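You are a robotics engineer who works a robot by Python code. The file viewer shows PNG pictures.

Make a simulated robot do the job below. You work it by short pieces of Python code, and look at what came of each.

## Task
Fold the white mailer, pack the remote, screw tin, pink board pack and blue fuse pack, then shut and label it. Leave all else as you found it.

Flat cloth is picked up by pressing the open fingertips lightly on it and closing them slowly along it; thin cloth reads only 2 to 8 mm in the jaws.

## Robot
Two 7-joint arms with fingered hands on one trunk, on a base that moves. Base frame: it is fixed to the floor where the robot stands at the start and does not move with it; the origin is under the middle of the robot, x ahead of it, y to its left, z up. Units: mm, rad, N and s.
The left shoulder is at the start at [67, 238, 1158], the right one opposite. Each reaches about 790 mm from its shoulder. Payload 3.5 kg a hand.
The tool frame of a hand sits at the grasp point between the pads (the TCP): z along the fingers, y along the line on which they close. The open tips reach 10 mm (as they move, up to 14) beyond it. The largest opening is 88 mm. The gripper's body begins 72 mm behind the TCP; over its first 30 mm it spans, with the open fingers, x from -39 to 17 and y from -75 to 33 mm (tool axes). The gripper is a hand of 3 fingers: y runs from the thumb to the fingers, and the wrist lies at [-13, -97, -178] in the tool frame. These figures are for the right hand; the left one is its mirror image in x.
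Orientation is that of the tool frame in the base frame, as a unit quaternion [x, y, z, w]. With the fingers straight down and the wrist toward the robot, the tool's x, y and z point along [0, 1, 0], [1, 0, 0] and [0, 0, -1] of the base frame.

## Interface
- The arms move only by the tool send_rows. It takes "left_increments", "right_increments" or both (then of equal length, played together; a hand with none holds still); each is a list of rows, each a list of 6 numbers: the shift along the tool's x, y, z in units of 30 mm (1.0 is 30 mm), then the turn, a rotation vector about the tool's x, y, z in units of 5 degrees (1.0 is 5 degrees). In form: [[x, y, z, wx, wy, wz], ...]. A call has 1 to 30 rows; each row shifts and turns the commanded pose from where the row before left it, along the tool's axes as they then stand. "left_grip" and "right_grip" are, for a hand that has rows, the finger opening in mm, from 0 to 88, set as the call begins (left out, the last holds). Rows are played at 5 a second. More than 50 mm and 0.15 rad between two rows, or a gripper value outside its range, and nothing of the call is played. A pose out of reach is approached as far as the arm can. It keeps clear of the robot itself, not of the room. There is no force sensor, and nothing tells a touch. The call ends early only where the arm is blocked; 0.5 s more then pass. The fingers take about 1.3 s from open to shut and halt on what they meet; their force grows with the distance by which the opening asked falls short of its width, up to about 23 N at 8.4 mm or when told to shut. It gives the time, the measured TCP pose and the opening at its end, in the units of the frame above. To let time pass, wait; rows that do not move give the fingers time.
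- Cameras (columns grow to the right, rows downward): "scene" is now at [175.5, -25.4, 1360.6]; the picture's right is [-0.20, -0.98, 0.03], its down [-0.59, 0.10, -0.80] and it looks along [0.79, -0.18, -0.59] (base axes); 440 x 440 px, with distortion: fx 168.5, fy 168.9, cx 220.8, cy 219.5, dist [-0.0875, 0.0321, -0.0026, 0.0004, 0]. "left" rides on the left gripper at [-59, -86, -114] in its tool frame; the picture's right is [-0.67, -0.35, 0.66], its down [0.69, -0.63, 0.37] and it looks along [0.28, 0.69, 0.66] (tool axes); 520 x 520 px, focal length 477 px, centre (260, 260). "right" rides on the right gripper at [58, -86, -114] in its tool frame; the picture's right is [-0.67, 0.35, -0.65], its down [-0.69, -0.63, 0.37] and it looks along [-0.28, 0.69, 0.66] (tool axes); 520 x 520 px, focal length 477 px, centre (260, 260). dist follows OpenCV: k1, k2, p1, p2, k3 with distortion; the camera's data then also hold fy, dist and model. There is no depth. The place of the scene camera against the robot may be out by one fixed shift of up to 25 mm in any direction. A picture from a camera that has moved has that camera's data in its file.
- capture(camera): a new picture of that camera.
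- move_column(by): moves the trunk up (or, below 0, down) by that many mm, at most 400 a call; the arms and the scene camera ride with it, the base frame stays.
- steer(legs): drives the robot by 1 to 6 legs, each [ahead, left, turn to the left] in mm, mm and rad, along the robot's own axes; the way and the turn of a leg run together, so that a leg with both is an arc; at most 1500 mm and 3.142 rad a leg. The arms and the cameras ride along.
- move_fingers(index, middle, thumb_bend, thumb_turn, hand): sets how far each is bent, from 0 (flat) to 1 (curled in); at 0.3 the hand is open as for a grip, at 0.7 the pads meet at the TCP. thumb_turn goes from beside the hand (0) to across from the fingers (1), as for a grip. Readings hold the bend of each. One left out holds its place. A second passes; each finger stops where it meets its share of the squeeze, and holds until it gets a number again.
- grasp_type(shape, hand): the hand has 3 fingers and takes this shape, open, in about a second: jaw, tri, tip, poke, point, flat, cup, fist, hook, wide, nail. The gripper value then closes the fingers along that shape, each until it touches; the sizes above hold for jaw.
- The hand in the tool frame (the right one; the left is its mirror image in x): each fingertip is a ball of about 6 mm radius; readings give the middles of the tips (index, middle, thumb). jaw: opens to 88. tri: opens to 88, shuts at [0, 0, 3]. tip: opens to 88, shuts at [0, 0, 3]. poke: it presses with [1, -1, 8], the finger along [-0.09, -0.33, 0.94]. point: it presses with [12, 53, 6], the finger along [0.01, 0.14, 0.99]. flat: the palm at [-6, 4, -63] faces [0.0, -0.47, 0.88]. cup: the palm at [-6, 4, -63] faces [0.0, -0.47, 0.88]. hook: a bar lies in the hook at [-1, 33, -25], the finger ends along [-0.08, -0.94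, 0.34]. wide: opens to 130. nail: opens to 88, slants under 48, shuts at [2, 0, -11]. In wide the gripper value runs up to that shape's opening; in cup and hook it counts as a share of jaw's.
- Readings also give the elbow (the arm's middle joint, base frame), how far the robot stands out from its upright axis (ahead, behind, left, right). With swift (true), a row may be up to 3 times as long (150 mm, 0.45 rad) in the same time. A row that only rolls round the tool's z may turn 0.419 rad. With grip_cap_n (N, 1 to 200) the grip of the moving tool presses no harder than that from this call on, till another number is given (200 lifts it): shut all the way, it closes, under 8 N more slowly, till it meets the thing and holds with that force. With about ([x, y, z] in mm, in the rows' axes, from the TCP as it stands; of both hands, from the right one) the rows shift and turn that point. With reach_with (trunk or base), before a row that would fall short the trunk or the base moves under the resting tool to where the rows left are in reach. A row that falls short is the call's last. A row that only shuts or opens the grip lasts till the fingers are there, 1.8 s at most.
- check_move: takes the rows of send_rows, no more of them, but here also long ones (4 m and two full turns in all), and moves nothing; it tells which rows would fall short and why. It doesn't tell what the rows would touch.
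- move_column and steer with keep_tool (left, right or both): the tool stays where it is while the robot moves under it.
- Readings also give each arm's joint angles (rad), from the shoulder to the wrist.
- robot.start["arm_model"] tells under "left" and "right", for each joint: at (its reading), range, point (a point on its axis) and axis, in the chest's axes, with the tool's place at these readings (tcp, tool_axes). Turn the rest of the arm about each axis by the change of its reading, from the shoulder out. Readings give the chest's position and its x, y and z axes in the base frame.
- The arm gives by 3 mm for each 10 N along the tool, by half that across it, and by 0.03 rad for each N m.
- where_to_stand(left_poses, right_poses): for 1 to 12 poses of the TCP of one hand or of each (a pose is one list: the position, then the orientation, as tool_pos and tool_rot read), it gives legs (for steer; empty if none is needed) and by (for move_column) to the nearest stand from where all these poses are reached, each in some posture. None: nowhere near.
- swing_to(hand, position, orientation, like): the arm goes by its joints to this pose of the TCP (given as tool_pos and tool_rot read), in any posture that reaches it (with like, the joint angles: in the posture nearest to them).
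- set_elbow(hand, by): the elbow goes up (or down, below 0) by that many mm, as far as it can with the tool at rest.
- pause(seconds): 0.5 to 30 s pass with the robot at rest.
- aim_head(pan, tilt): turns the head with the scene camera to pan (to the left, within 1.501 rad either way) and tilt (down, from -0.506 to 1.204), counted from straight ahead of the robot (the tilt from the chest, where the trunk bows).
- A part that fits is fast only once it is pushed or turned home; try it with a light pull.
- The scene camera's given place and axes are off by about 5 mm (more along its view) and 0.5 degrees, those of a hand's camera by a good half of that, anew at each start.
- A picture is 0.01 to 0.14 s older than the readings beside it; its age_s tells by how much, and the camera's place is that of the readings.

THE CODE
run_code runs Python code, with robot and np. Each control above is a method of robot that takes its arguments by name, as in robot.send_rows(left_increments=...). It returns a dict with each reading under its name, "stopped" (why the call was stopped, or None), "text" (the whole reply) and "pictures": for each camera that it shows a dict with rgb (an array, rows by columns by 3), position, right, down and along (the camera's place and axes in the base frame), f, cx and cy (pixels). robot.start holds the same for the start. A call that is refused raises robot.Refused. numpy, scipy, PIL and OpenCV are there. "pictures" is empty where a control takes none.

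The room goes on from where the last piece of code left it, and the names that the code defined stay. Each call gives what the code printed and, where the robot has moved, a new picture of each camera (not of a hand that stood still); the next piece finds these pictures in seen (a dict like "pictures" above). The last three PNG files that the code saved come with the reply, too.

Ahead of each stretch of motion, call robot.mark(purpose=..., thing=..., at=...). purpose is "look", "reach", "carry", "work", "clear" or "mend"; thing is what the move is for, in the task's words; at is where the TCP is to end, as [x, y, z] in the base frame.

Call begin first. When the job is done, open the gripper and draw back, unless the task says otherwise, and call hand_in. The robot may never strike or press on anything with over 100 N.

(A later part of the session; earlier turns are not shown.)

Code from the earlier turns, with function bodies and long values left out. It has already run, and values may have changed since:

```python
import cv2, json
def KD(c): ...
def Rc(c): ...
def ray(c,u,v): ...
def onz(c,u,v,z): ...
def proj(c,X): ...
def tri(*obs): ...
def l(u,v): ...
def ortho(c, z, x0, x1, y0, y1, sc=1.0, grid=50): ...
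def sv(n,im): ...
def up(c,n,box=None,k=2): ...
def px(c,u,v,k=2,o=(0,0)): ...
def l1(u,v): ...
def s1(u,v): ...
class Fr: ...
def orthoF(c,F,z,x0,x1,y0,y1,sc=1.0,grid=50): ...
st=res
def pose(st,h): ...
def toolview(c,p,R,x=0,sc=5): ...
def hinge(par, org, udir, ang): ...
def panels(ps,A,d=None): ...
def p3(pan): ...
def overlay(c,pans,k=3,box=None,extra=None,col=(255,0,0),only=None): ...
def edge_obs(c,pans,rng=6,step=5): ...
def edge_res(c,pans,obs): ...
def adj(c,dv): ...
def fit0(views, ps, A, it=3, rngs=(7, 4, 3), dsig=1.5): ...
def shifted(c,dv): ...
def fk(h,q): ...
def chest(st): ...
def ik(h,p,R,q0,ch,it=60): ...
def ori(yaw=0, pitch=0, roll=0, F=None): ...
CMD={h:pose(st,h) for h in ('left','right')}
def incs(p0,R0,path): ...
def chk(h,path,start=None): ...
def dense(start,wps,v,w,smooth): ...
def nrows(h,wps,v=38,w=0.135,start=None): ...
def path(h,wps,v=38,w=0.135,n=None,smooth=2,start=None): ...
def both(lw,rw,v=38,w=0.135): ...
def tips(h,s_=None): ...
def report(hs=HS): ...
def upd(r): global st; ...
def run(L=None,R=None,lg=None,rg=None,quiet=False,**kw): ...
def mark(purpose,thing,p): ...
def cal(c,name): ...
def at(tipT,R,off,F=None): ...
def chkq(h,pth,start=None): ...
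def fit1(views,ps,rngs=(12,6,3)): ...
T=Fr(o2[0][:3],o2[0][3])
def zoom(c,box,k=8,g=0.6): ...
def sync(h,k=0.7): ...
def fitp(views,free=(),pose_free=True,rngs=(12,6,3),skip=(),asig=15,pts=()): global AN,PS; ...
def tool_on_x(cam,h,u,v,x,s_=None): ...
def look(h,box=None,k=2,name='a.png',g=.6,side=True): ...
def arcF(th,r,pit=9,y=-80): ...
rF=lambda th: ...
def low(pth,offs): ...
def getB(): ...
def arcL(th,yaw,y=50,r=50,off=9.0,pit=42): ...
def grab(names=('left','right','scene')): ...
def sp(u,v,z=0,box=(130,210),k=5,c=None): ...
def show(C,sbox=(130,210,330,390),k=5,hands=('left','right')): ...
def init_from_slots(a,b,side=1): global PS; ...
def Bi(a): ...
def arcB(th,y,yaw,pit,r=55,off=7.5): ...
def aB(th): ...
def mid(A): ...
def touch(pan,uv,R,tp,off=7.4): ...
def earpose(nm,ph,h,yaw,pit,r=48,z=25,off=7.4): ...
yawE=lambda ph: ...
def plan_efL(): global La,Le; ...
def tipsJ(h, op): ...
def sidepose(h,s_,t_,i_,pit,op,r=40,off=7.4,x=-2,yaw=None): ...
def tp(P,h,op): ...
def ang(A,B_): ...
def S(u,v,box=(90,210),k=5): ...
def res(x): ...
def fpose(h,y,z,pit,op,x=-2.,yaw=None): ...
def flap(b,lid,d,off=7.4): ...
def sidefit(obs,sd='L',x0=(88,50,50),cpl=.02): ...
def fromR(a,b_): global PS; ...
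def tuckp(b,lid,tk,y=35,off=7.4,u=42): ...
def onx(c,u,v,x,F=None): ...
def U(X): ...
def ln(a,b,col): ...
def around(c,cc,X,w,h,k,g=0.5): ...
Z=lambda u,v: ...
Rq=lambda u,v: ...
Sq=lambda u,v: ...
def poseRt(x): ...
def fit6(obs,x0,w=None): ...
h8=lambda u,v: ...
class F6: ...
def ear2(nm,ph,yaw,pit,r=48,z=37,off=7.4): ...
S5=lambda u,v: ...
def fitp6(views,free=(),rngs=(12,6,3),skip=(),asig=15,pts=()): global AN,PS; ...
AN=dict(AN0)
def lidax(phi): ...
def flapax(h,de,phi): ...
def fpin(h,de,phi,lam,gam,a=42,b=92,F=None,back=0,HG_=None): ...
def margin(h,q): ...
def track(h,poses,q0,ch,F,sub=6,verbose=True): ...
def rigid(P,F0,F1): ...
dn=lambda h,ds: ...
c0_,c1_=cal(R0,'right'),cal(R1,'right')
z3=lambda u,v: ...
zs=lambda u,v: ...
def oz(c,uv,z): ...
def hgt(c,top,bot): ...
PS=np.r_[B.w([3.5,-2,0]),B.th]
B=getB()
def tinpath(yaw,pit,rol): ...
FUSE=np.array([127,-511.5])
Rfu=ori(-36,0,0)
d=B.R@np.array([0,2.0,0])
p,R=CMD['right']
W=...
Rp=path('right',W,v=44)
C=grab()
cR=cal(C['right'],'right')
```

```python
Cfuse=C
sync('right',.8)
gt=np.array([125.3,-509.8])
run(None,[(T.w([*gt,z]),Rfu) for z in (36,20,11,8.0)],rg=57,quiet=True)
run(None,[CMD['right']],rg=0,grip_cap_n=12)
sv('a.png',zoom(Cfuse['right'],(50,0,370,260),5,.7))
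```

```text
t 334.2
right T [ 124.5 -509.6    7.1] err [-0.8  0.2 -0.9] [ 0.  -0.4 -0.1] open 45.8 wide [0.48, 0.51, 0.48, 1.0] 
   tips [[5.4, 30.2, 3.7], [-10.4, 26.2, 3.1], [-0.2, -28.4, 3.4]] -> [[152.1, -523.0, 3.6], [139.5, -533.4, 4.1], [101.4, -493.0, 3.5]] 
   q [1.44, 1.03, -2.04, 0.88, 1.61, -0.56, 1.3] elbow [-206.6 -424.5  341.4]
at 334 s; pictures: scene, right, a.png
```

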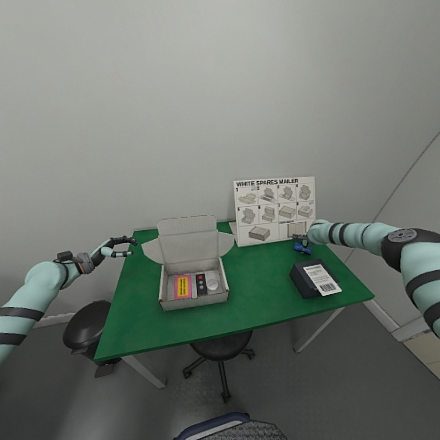

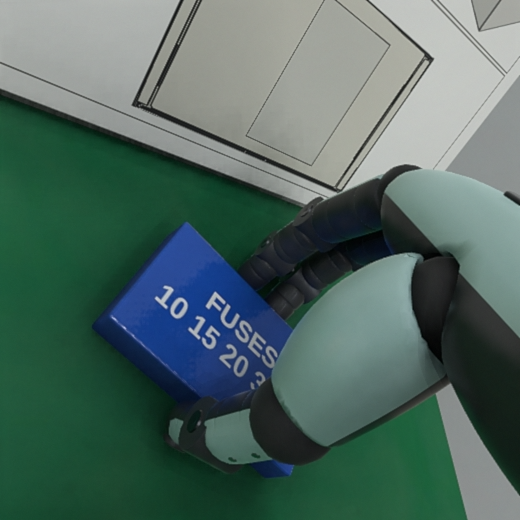

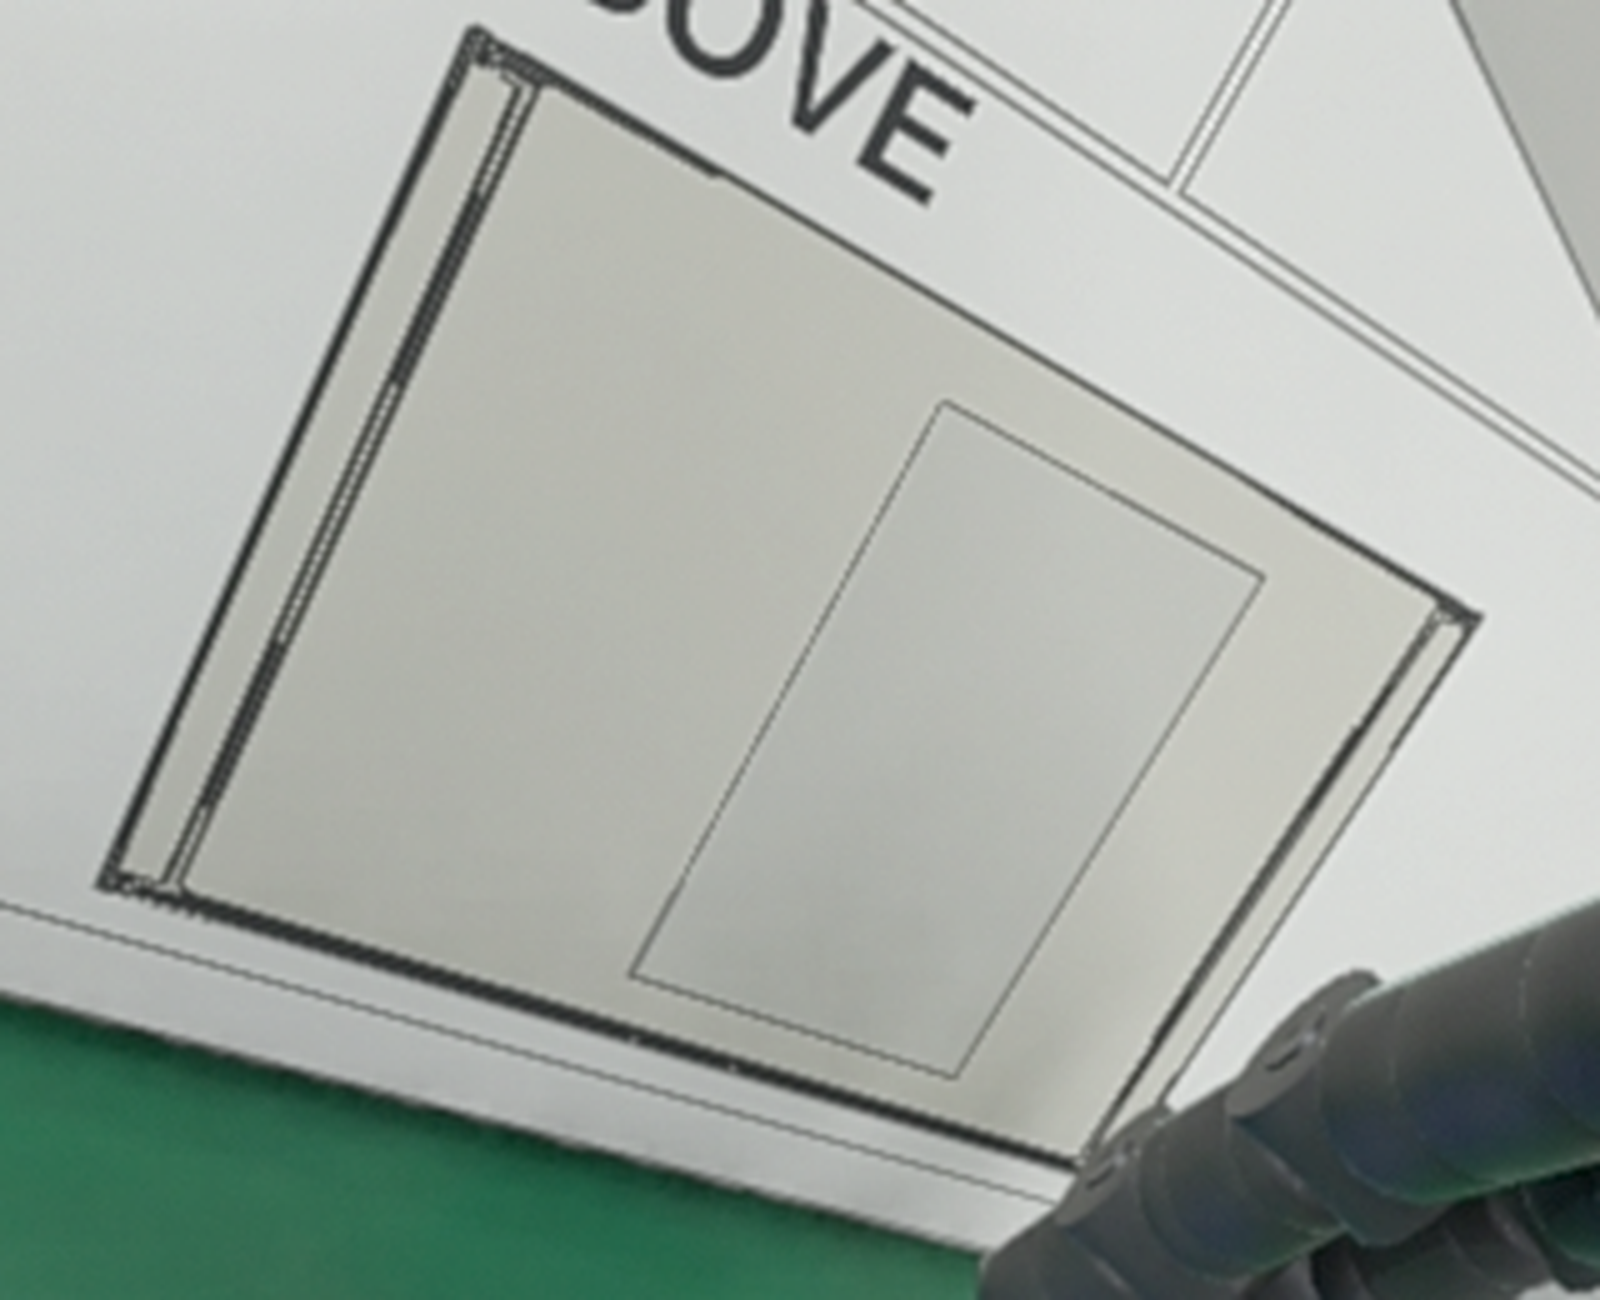

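```python
src=np.float32([[472,25],[1486,614],[1096,1176],[95,887]]); dst=np.float32([[70.5,109.8],[70.5,-109.8],[-71.5,-109.8],[-71.5,109.8]])
Hm=cv2.getPerspectiveTransform(src,dst)
print(cv2.perspectiveTransform(np.float32([[[945,401],[1265,576],[955,1079],[629,974],[540,92],[185,885]]]),Hm).round(1))
p,R=CMD['right']
mark('carry','blue fuse pack',B.w([2,42,25]))
run(None,[(p+T.R@np.array(d,float),R) for d in ((0,0,2),(0,0,6),(-1,1,16),(-3,3,30))])
for yw in (0,30,60,90):
    Rf=ori(yw,0,-5*(yw>45),B)
    W=[(T.w([100,-480,105]),R),(T.w([20,-300,125]),ori(-10+yw*.3,0,0)),(B.w([-12,-120,124]),ori(yw*.75,0,-3*(yw>45),B)),(B.w([-2,42,116]),Rf),(B.w([2,42,75]),Rf),(B.w([2,42,26]),Rf)]
    Rp=path('right',W,v=44); chkq('right',Rp)
```

```text
[[[ 57.   17.9]
  [ 56.9 -58.1]
  [-59.1 -61.2]
  [-58.2  17. ]
  [ 67.4  97.8]
  [-66.6  96.9]]]
t 335.6
right T [ 121.1 -507.8   37.9] err [-1.2 -1.  -0.1] [ 0.  -0.3 -0.1] open 38.2 wide [0.53, 0.53, 0.52, 1.0] 
   tips [[5.6, 25.7, 4.2], [-9.8, 24.8, 2.7], [0.6, -28.3, 2.5]] -> [[145.2, -518.4, 33.8], [135.4, -530.3, 35.3], [98.6, -490.6, 35.3]] 
   q [1.54, 1.1, -2.11, 1.0, 1.6, -0.6, 1.36] elbow [-213.7 -432.7  372.7]
right 18 every row is in reach
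right 18 every row is in reach
right 19 every row is in reach
right 22 every row is in reach
at 336 s; pictures: scene, right
```

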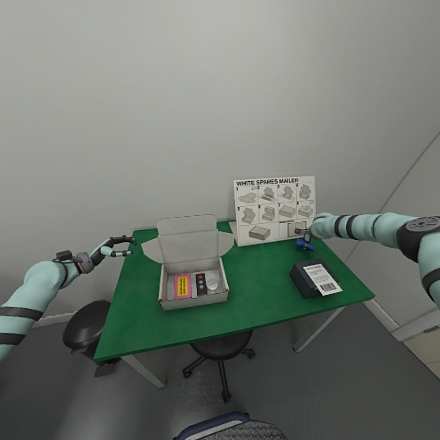

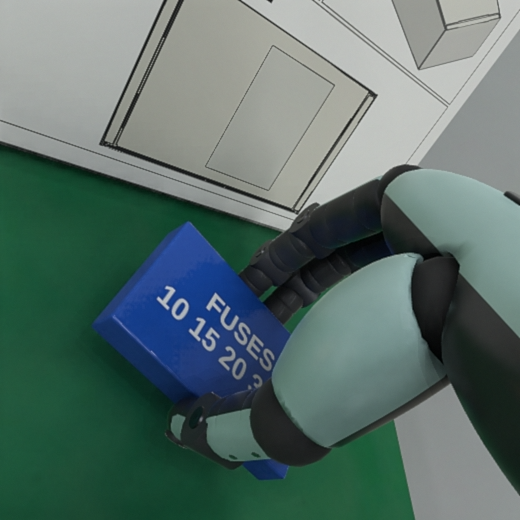

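```python
Cboard=grab()
Rf=ori(0,0,0,B)
W=[(T.w([100,-480,105]),R),(T.w([20,-300,125]),ori(-10,0,0)),(B.w([-12,-120,124]),Rf),(B.w([-2,43,116]),Rf),(B.w([2,43,75]),Rf),(B.w([2,43,38]),Rf)]
Rp=path('right',W,v=44); chkq('right',Rp)
run(None,Rp)
C=grab(); cR=cal(C['right'],'right')
p,R=pose(st,'right'); print(B.l(p))
sv('a.png',np.hstack([orthoF(cR,B,B.l(p)[2]+1.5,-80,80,-30,120,sc=5,grid=20),orthoF(cR,B,14.5,-80,80,-30,120,sc=5,grid=20)]))
sv('b.png',zoom(Cboard['right'],(90,0,390,225),5,.7))
```

```text
right 17 every row is in reach
t 340.2
right T [24.4 40.7 35.7] err [ 0.5 -2.1 -2.3] [ 0.1 -0.1 -0.2] open 38.0 wide [0.53, 0.53, 0.52, 1.0] 
   tips [[4.0, 24.5, 4.1], [-9.8, 24.8, 2.7], [0.1, -27.1, 2.9]] -> [[49.0, 44.3, 31.6], [49.1, 30.5, 33.0], [-2.6, 41.2, 32.8]] 
   q [1.8, 0.31, -1.93, 1.45, 1.3, -1.16, 2.21] elbow [-142.6 -196.8  381.7]
[ 2.5 40.9 35.7]
at 340 s; pictures: scene, right, a.png, b.png
```

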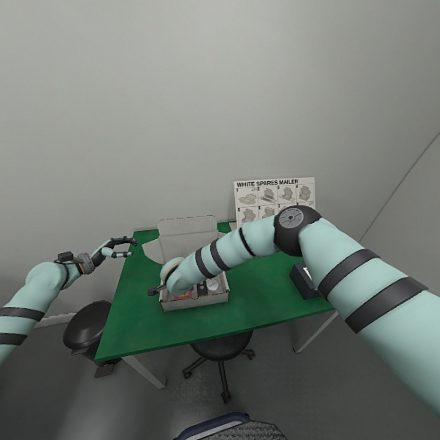

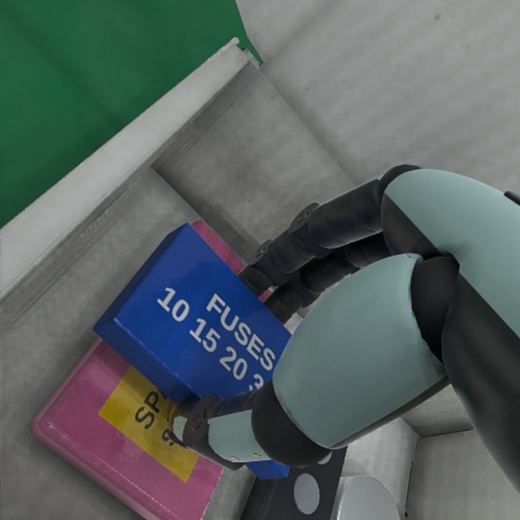

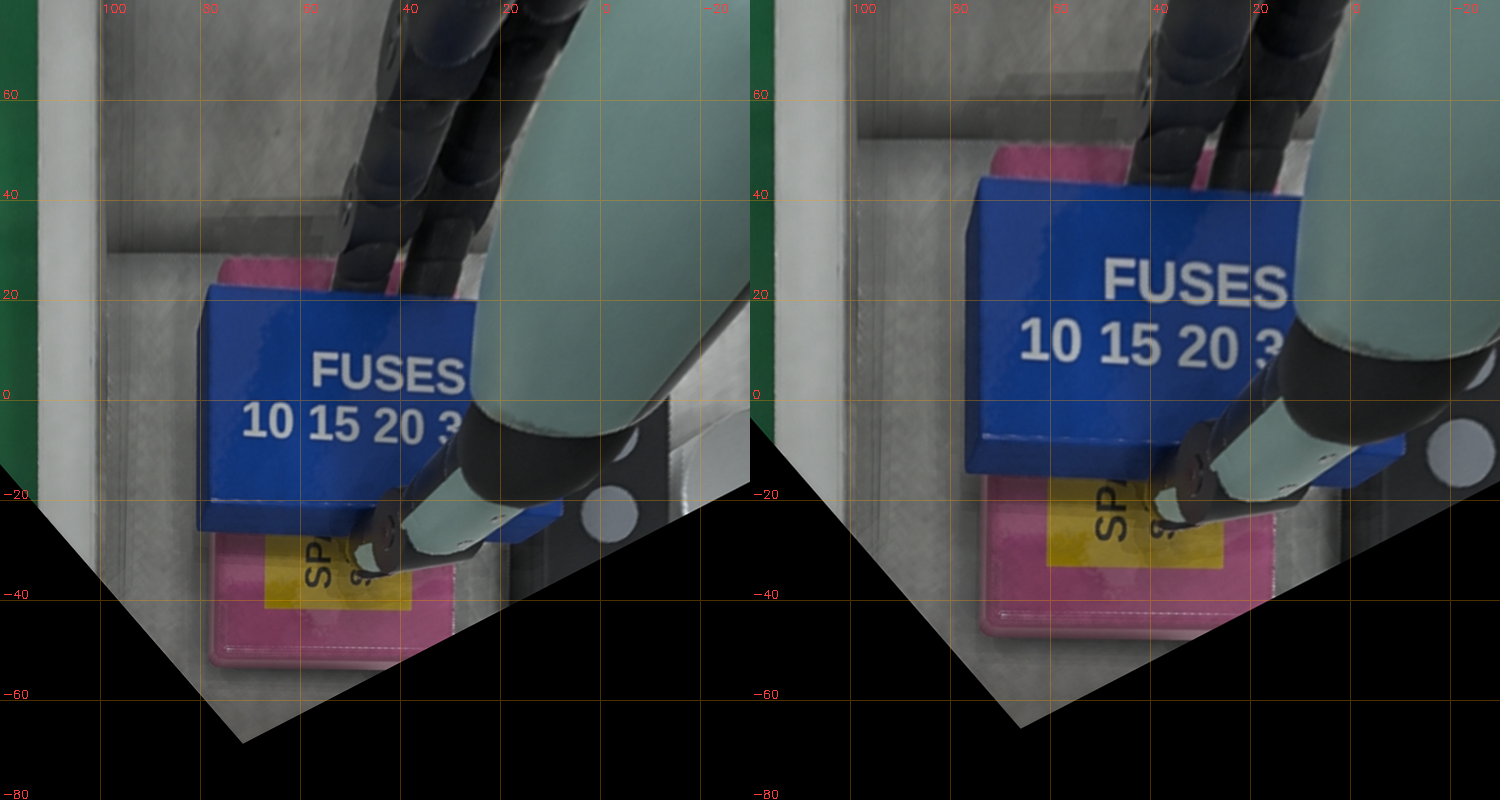

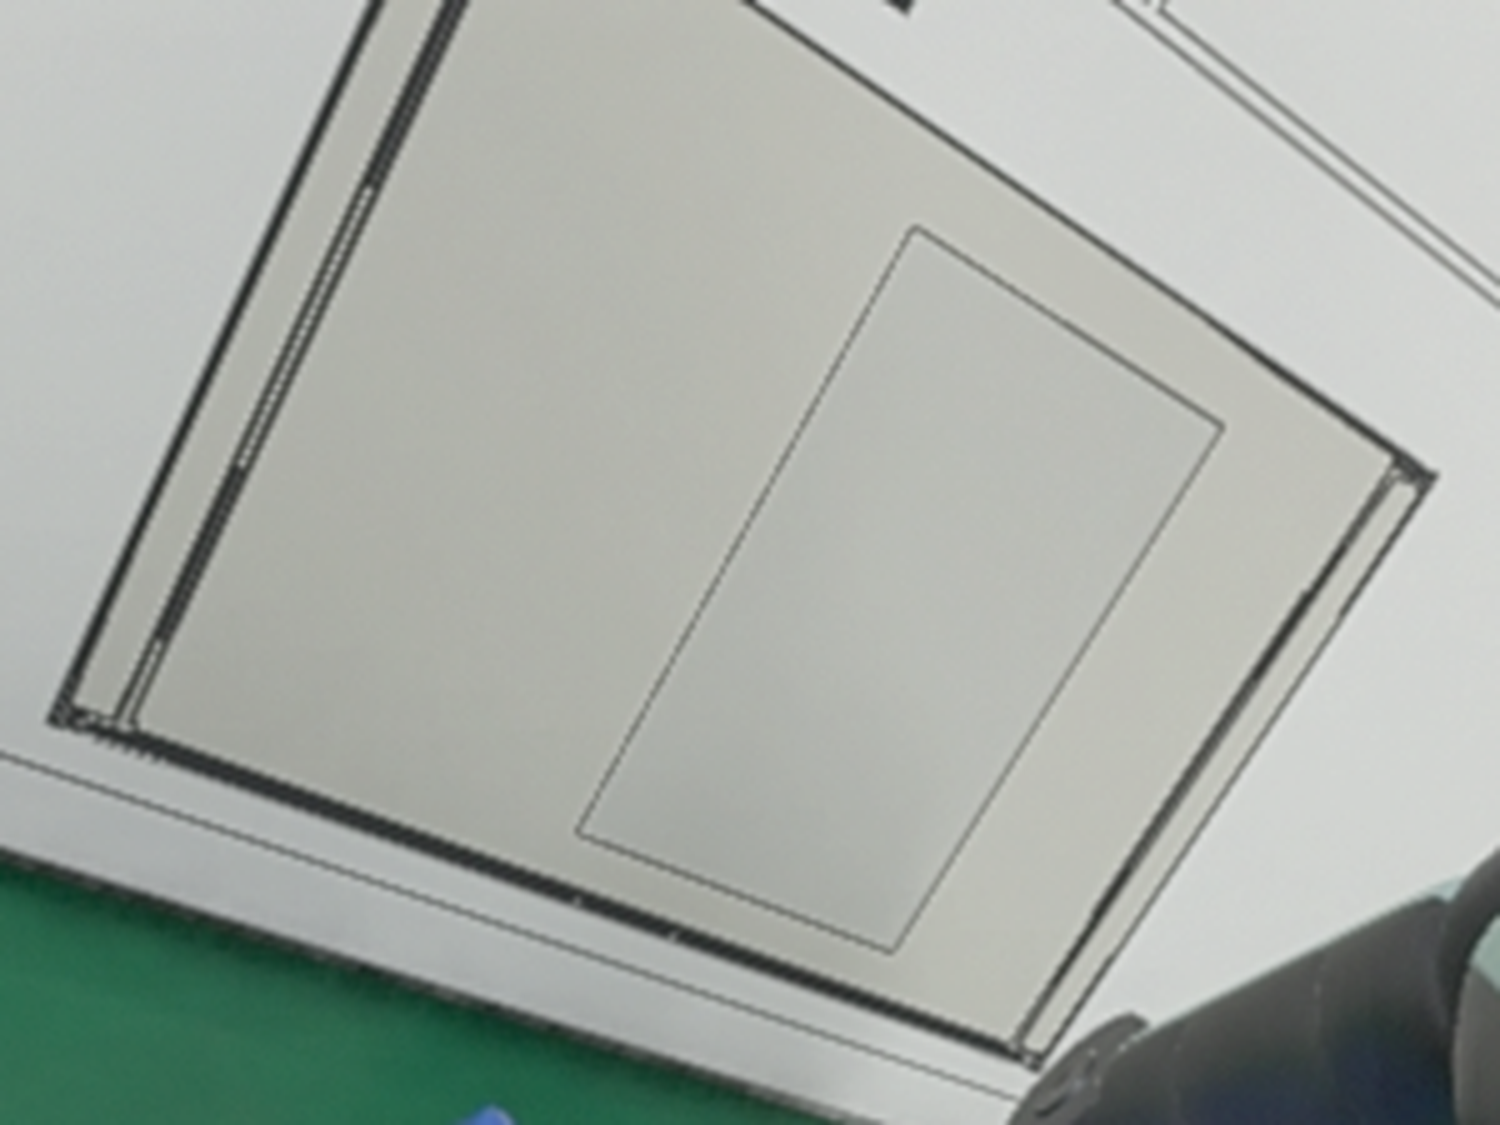

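```python
p,R=CMD['right']; d=B.R@np.array([1.5,2.0,0])
run(None,[(p+d*k+[0,0,z-35.7],R) for z,k in ((28.5,.7),(24.8,1))],quiet=True)
mark('clear','blue fuse pack',CMD['right'][0])
run(None,[CMD['right']],rg=54,grip_cap_n=200)
C=grab()
src=np.float32([[0,0]]*4)
# label place from the second board picture (three box corners + lid corner lines)
Hb=cv2.getPerspectiveTransform(np.float32([[945,401],[1265,576],[955,1079],[629,974]]),np.float32([[916,226],[1224,427],[893,953],[577,831]]))
cr=cv2.perspectiveTransform(np.float32([[[1038,1070]]]),np.linalg.inv(Hb))[0,0]; print(cr)
Hm=cv2.getPerspectiveTransform(np.float32([[472,25],[1486,614],cr,[95,887]]),dst)
print(cv2.perspectiveTransform(np.float32([[[945,401],[1265,576],[955,1079],[629,974],[540,92],[185,885]]]),Hm).round(1))
PSk=PS.copy(); ANk=dict(AN)
cams=fitp([(C['scene'],'scene'),(C['left'],'left'),(C['right'],'right')],free=('lid','b','dL','tuck'),pose_free=False,skip=('tL','iL','efL','ebL','slotL0','slotL1','tR','efR','ebR'),rngs=(10,5,3))
show(C,sbox=(110,190,290,330),k=6)
pn=panels(PS,AN); print(B.l(p3(pn['lid'])).round(1),B.l(p3(pn['dL'])).round(1),B.l(p3(pn['tuck']))[[5,6]].round(1))
```

```text
t 342.1
right T [26.3 44.1 26.7] err [ 0.8 -0.7 -0.4] [ 0.1 -0.1 -0.2] open 54.8 wide [0.45, 0.45, 0.46, 0.99] 
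   tips [[5.0, 33.1, 4.4], [-10.5, 32.7, 3.0], [0.3, -34.4, 2.6]] -> [[59.5, 48.6, 22.4], [58.9, 33.1, 23.7], [-8.0, 45.0, 24.1]] 
   q [1.8, 0.29, -1.95, 1.42, 1.3, -1.14, 2.21] elbow [-142.9 -193.6  375.9]
[1108.5 1185.4]
[[[ 56.8  17.6]
  [ 56.8 -58.2]
  [-58.4 -58.3]
  [-58.   18.2]
  [ 67.3  97.7]
  [-66.6  97.1]]]
[(44, 0.31), (26, 0.11), (4, 0.1)] []
pose [21.5 -0.2  0. ] yaw -0.71 {'lid': (-3.2, 2.4), 'b': (91.3, 1.6), 'dL': (-0.2, 0.5), 'tuck': (1.6, 1.1)}
[[ 67.7 -97.2  68.9]
 [ 72.2 -97.2 201.4]
 [ 72.3  97.2 201.4]
 [ 67.8  97.2  68.9]] [[ 67.9  97.2  70.9]
 [ 68.  107.2  72.4]
 [ 68.2 117.2  77.9]
 [ 68.7 130.2  89.9]
 [ 69.3 143.2 106.9]
 [ 70.  156.2 127.9]
 [ 71.6 156.2 174.6]
 [ 72.1  97.2 195.6]] [[ 72.6 -70.2 264.9]
 [ 72.7  70.2 264.9]]
at 342 s; pictures: scene, right, s.png, h.png
```

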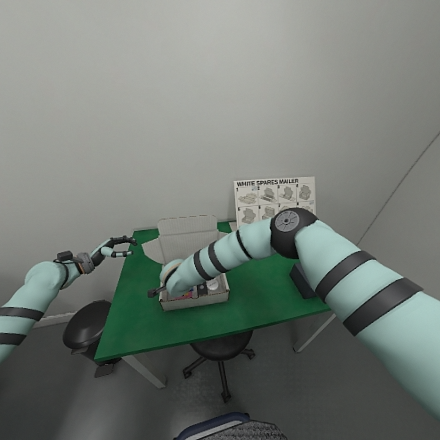

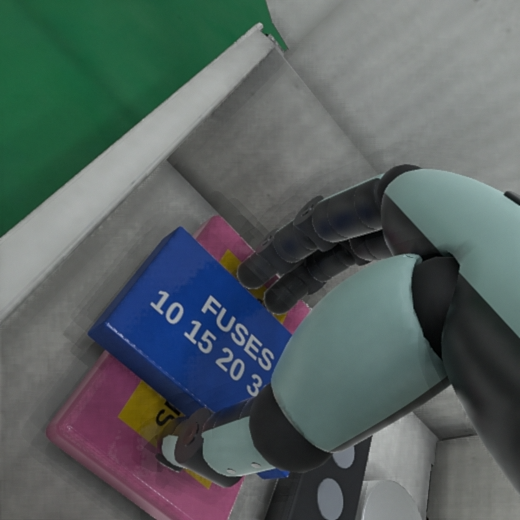

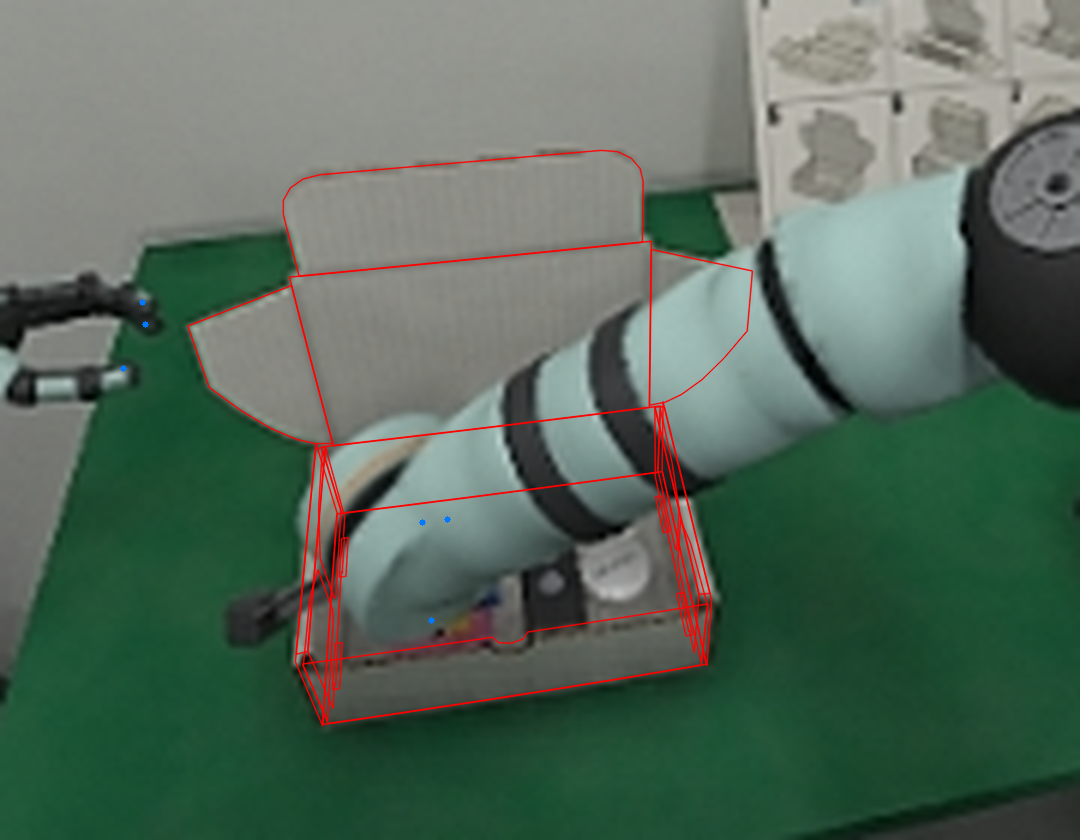

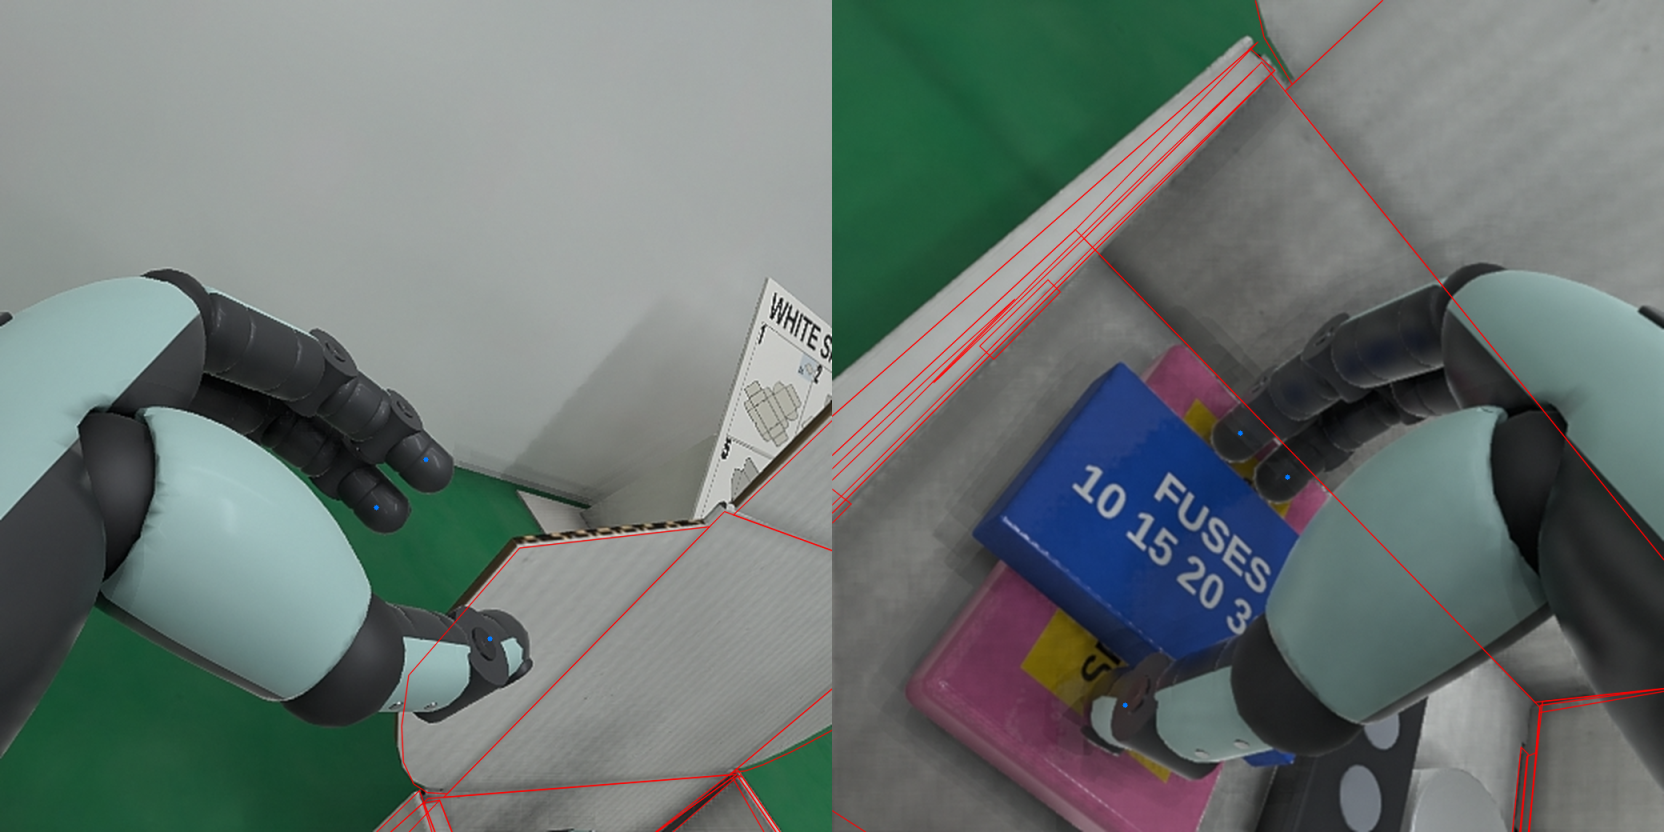

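```python
HG=np.array([67.8,0,69.]); PH0=-1.9
def tpush(tau,s,yaw,pit,y=64,gap=0,cr=(72.3,201.4),op=54):
    t=np.radians(tau); et=np.array([-np.sin(t),0,np.cos(t)]); eo=np.array([np.cos(t),0,np.sin(t)])
    X=np.array([cr[0],y,cr[1]])+s*et+(8.5+gap)*eo; R=ori(yaw,pit,0,B)
    f,_=tipsJ('right',op); fw=(B.R.T@R@f.T).T; k=np.argmin(fw@eo); off=fw.mean(0); off=off+eo*((fw[k]-off)@eo)
    return B.w(X-off),R
p,R=CMD['right']
P0=tpush(0,40,20,5,gap=7)
Wr=[(p+[0,0,60.],R),(B.w([-5,48,180]),ori(10,2,0,B)),(B.w([2,54,285]),P0[1]),(P0[0]+[0,0,50.],P0[1]),P0]
Pl=fpin('left',0,PH0,0,8,a=10,b=101)
Wl=[fpin('left',0,PH0,0,8,a=10,b=101,back=55),Pl]
Rp=path('right',Wr,v=38,smooth=1.5); Lp=path('left',Wl,n=len(Rp)-5); Lp=[CMD['left']]*5+Lp
chkq('right',Rp); chkq('left',Lp)
print([tp(P,'right',54)[0].round().tolist() for P in Rp])
arc=[tpush(t,40,20,pt) for t,pt in ((0,5),(20,5),(45,8),(70,14),(95,22),(120,30))]
side=[(B.w([-20,0,250]),ori(30,20,0,B)),(B.w([0,-170,215]),ori(30,10,30,B)),fpin('right',0,PH0,0,25,back=45),fpin('right',0,PH0,0,25),fpin('right',50,PH0,15,25),fpin('right',95,PH0,40,25)]
print(chk('right',Wr+arc+side))
track('right',Wr+arc+side,st['right_joint angles'],chest(st),B)
```

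```text
right 11 every row is in reach
left 11 every row is in reach
[[37.0, 43.0, 45.0], [36.0, 44.0, 82.0], [34.0, 46.0, 119.0], [30.0, 50.0, 156.0], [29.0, 53.0, 193.0], [31.0, 57.0, 230.0], [34.0, 61.0, 266.0], [54.0, 64.0, 286.0], [83.0, 64.0, 284.0], [90.0, 64.0, 256.0], [90.0, 64.0, 241.0]]
every row is in reach
right fingertips at the last pose, as now bent (base frame): [[820.0, 146.0, 965.0], [813.0, 144.0, 952.0], [797.0, 209.0, 962.0]]
   [ 1.9  0.4 -1.9  1.5  1.4 -1.2  2.2] err 0 0 elb [-163. -200.  418.] wr [-93.  32. 265.] cam [-83. 103. 201.]
   [ 2.1  0.5 -1.8  1.7  1.5 -1.1  1.9] err 0 0 elb [-176. -232.  478.] wr [-104.   18.  354.] cam [-104.   90.  291.]
   [ 2.2  0.7 -1.7  1.6  1.7 -1.1  1.6] err 0 0 elb [-196. -259.  519.] wr [-99.   4. 454.] cam [-108.   76.  391.]
   [ 2.1  0.6 -1.7  1.4  1.7 -1.1  1.4] err 0 0 elb [-184. -243.  497.] wr [-43.   4. 461.] cam [-51.  76. 398.]
   [ 2.   0.6 -1.7  1.4  1.6 -1.   1.4] err 0 0 elb [-176. -242.  476.] wr [-43.   4. 411.] cam [-51.  76. 348.]
   [ 2.   0.6 -1.7  1.4  1.6 -1.   1.5] err 0 0 elb [-177. -244.  479.] wr [-50.   4. 411.] cam [-58.  76. 348.]
   [ 2.1  0.6 -1.7  1.5  1.6 -1.   1.5] err 0 0 elb [-180. -248.  486.] wr [-64.   4. 412.] cam [-73.  76. 349.]
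   [ 2.1  0.6 -1.7  1.6  1.4 -1.1  1.7] err 0 0 elb [-182. -255.  490.] wr [-90.   1. 399.] cam [-95.  75. 337.]
   [ 2.   0.6 -1.8  1.8  1.2 -1.1  1.9] err 0 0 elb [-178. -261.  481.] wr [-118.   -4.  368.] cam [-118.   71.  309.]
   [ 1.9  0.6 -1.8  1.9  0.9 -1.2  2.2] err 0 0 elb [-170. -265.  455.] wr [-142.  -10.  326.] cam [-134.   68.  271.]
   [ 1.9  0.6 -1.8  1.9  0.7 -1.4  2.4] err 0 0 elb [-163. -266.  422.] wr [-155.  -15.  282.] cam [-140.   65.  232.]
   [ 2.1  0.9 -1.8  2.1  0.9 -0.9  1.9] err 0 0 elb [-208. -339.  507.] wr [-145.  -87.  384.] cam [-153.  -10.  328.]
   [ 2.2  1.2 -2.5  1.8  0.6  0.5  1.6] err 0 0 elb [-260. -408.  524.] wr [ -55. -317.  344.] cam [ -89. -229.  326.]
   [ 1.9  1.  -2.5  1.5  1.2  0.8  1.7] err 0 0 elb [-213. -392.  456.] wr [ -22. -346.  247.] cam [ -10. -259.  283.]
   [ 1.9  0.9 -2.5  1.5  1.4  0.8  1.5] err 0 0 elb [-197. -367.  448.] wr [ -23. -306.  228.] cam [ -11. -218.  264.]
   [ 2.1  0.8 -2.5  2.   2.6  1.2  0.5] err 0 0 elb [-194. -329.  484.] wr [-133. -206.  231.] cam [ -73. -140.  267.]
   [ 1.7  0.8 -1.9  2.1  2.8  1.8 -0.2] err 0 0 elb [-178. -345.  398.] wr [-161. -111.  232.] cam [-82. -70. 267.]
at 342 s; pictures: scene
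```

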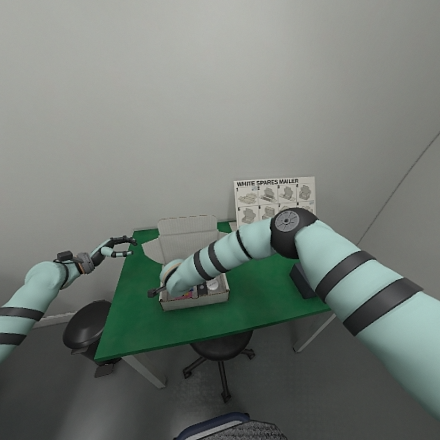

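```python
mark('reach','white mailer tuck',P0[0])
Rp=path('right',Wr,v=34,smooth=1.5); Lp=path('left',Wl,n=len(Rp)-6); Lp=[CMD['left']]*6+Lp
run(Lp,Rp)
C=grab(); show(C,sbox=(110,170,290,330),k=6)
print([B.l(t).round(1) for t in tips('left')],[B.l(t).round(1) for t in tips('right')])
```

```text
t 345.7
left T [ 93.  104.3 168.9] err [-2.1 -1.9 -1. ] [ 0.1 -0.  -0.3] open 32.0 wide [0.56, 0.55, 0.55, 1.0] 
   tips [[-5.9, 21.5, 3.1], [10.6, 21.5, 2.8], [-0.3, -22.6, 2.7]] -> [[114.6, 100.0, 173.6], [114.1, 102.6, 157.3], [70.4, 101.9, 169.6]] 
   q [0.7, 0.65, -0.4, 1.44, 2.02, -0.68, 0.64] elbow [-268.8  384.8  157.8]
right T [ 81.5  52.7 240.5] err [ 0.9 -1.  -1.6] [-0.1  0.1 -0.1] open 55.3 wide [0.45, 0.45, 0.46, 0.99] 
   tips [[5.0, 33.1, 4.4], [-10.5, 32.7, 3.0], [0.3, -34.4, 2.6]] -> [[111.4, 68.4, 238.9], [116.0, 53.6, 240.3], [49.3, 41.7, 235.0]] 
   q [2.03, 0.56, -1.7, 1.42, 1.6, -1.05, 1.44] elbow [-159.4 -243.5  474.8]
[array([ 92. , 101.3, 173.6]), array([ 91.4, 103.9, 157.3]), array([ 47.7, 102.7, 169.6])] [array([ 89.1,  69.7, 238.9]), array([ 93.9,  54.9, 240.3]), array([ 27.3,  42.3, 235. ])]
at 346 s; pictures: scene, right, left, s.png, h.png
```

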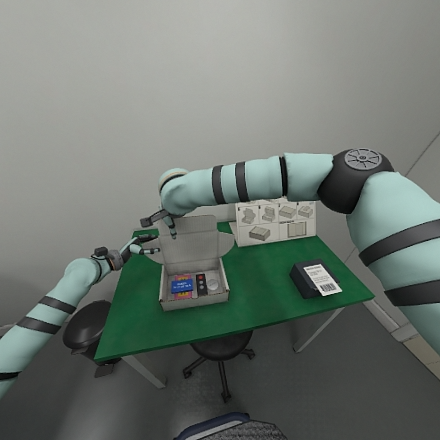

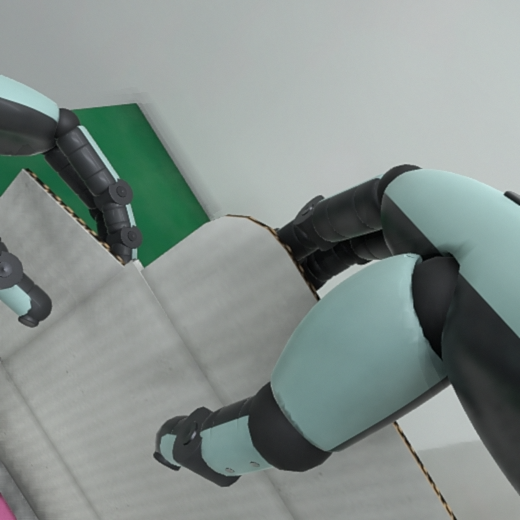

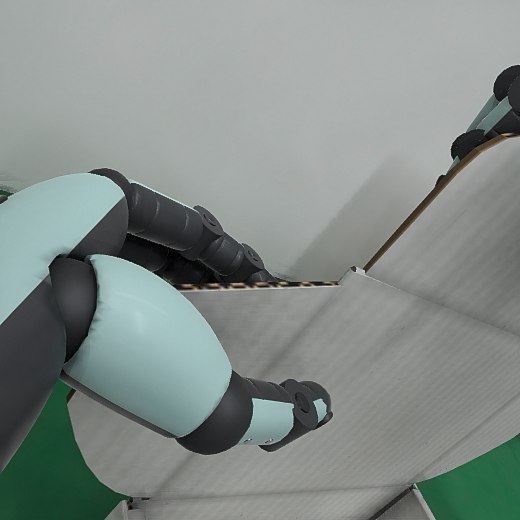

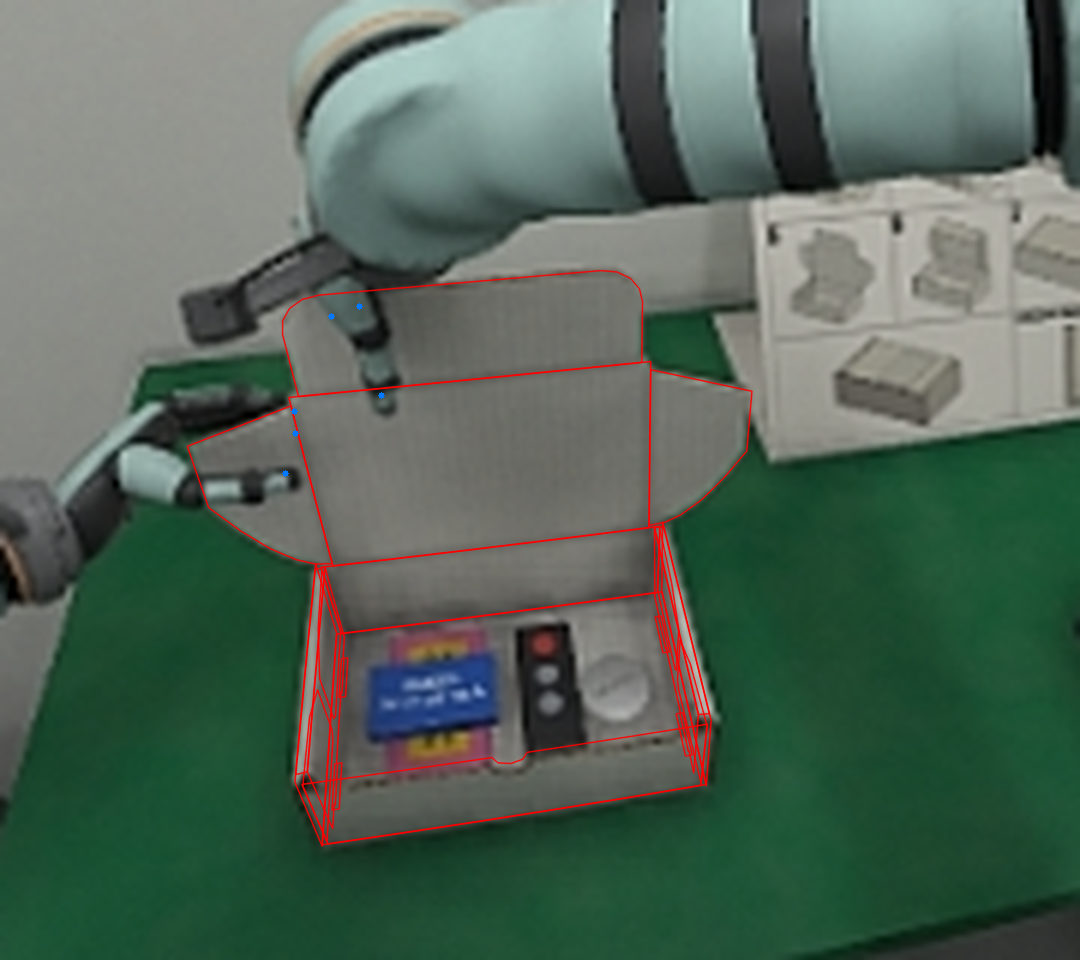

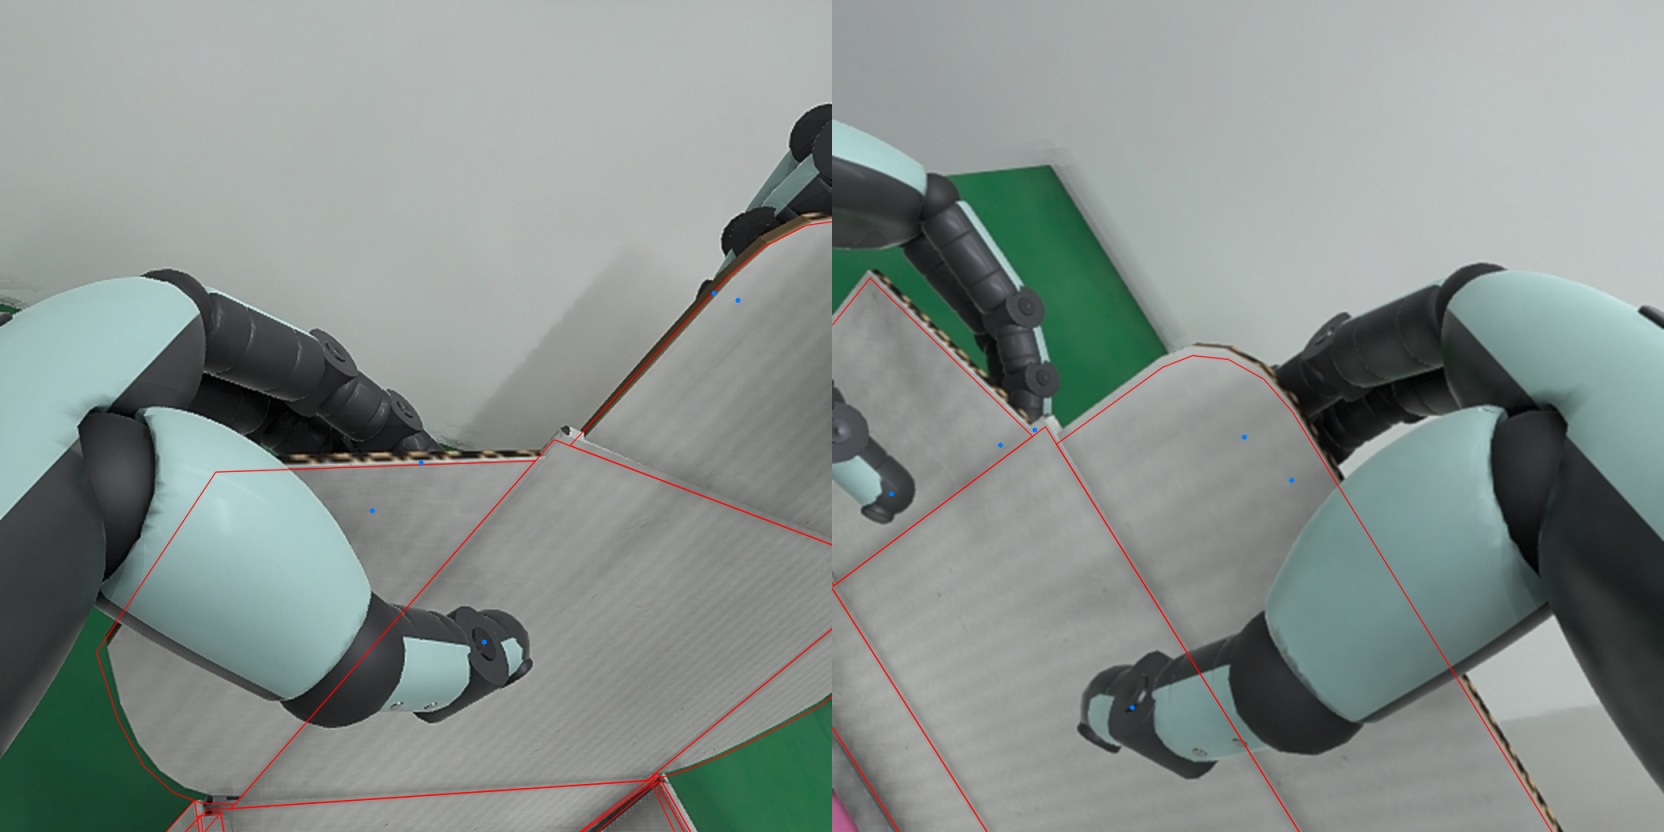

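```python
p,R=CMD['left']
mark('work','white mailer tuck',tpush(120,40,20,28)[0])
run([(p+B.R@np.array([1.5,0,0]),R)]*1,None,quiet=True) if False else None
run([CMD['left']],None,lg=0,grip_cap_n=14,quiet=True)
sync('right',.7)
taus=[0,12,28,45,62,78,93,106,116,121]
Rp=[tpush(t,40+2*t/120,20,np.interp(t,[0,45,70,95,120],[5,8,14,21,28]),cr=(71.5,201.4)) for t in taus]
Lp=[(p+[0,0,-1.0],R)]*len(Rp)
chkq('right',Rp)
run(Lp,Rp)
C=grab(); AN['tuck']=120; show(C,sbox=(110,170,290,330),k=6)
print([B.l(t).round(1) for t in tips('left')],[B.l(t).round(1) for t in tips('right')])
```

```text
right 10 every row is in reach
t 350.2
left T [ 94.1 104.  168.5] err [-1.1 -2.2 -0.4] [ 0.1 -0.2 -0.2] open 0.0 wide [0.71, 0.71, 0.69, 1.0] 
   tips [[-5.1, 2.0, 2.4], [10.0, 3.7, 3.0], [1.2, -7.5, 3.0]] -> [[96.2, 100.8, 173.2], [97.4, 102.3, 158.1], [86.5, 101.3, 167.1]] 
   q [0.7, 0.65, -0.4, 1.44, 2.02, -0.68, 0.64] elbow [-268.5  384.2  159. ]
right T [ 22.1  55.7 177.8] err [-0.7  0.4  1.9] [ 0.  -0.4 -0.1] open 52.4 wide [0.47, 0.48, 0.46, 0.99] 
   tips [[5.1, 32.1, 2.4], [-9.1, 30.5, 2.8], [-0.8, -33.3, 3.2]] -> [[48.2, 70.2, 190.9], [51.7, 56.4, 189.8], [-3.9, 45.7, 159.2]] 
   q [1.89, 0.58, -1.8, 1.91, 0.75, -1.36, 2.37] elbow [-145.4 -262.3  432.6]
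[array([ 73.5, 101.9, 173.2]), array([ 74.7, 103.4, 158.1]), array([ 63.8, 102.2, 167.1])] [array([ 25.8,  70.7, 190.9]), array([ 29.5,  56.9, 189.8]), array([-25.9,  45.6, 159.2])]
at 350 s; pictures: scene, right, left, s.png, h.png
```

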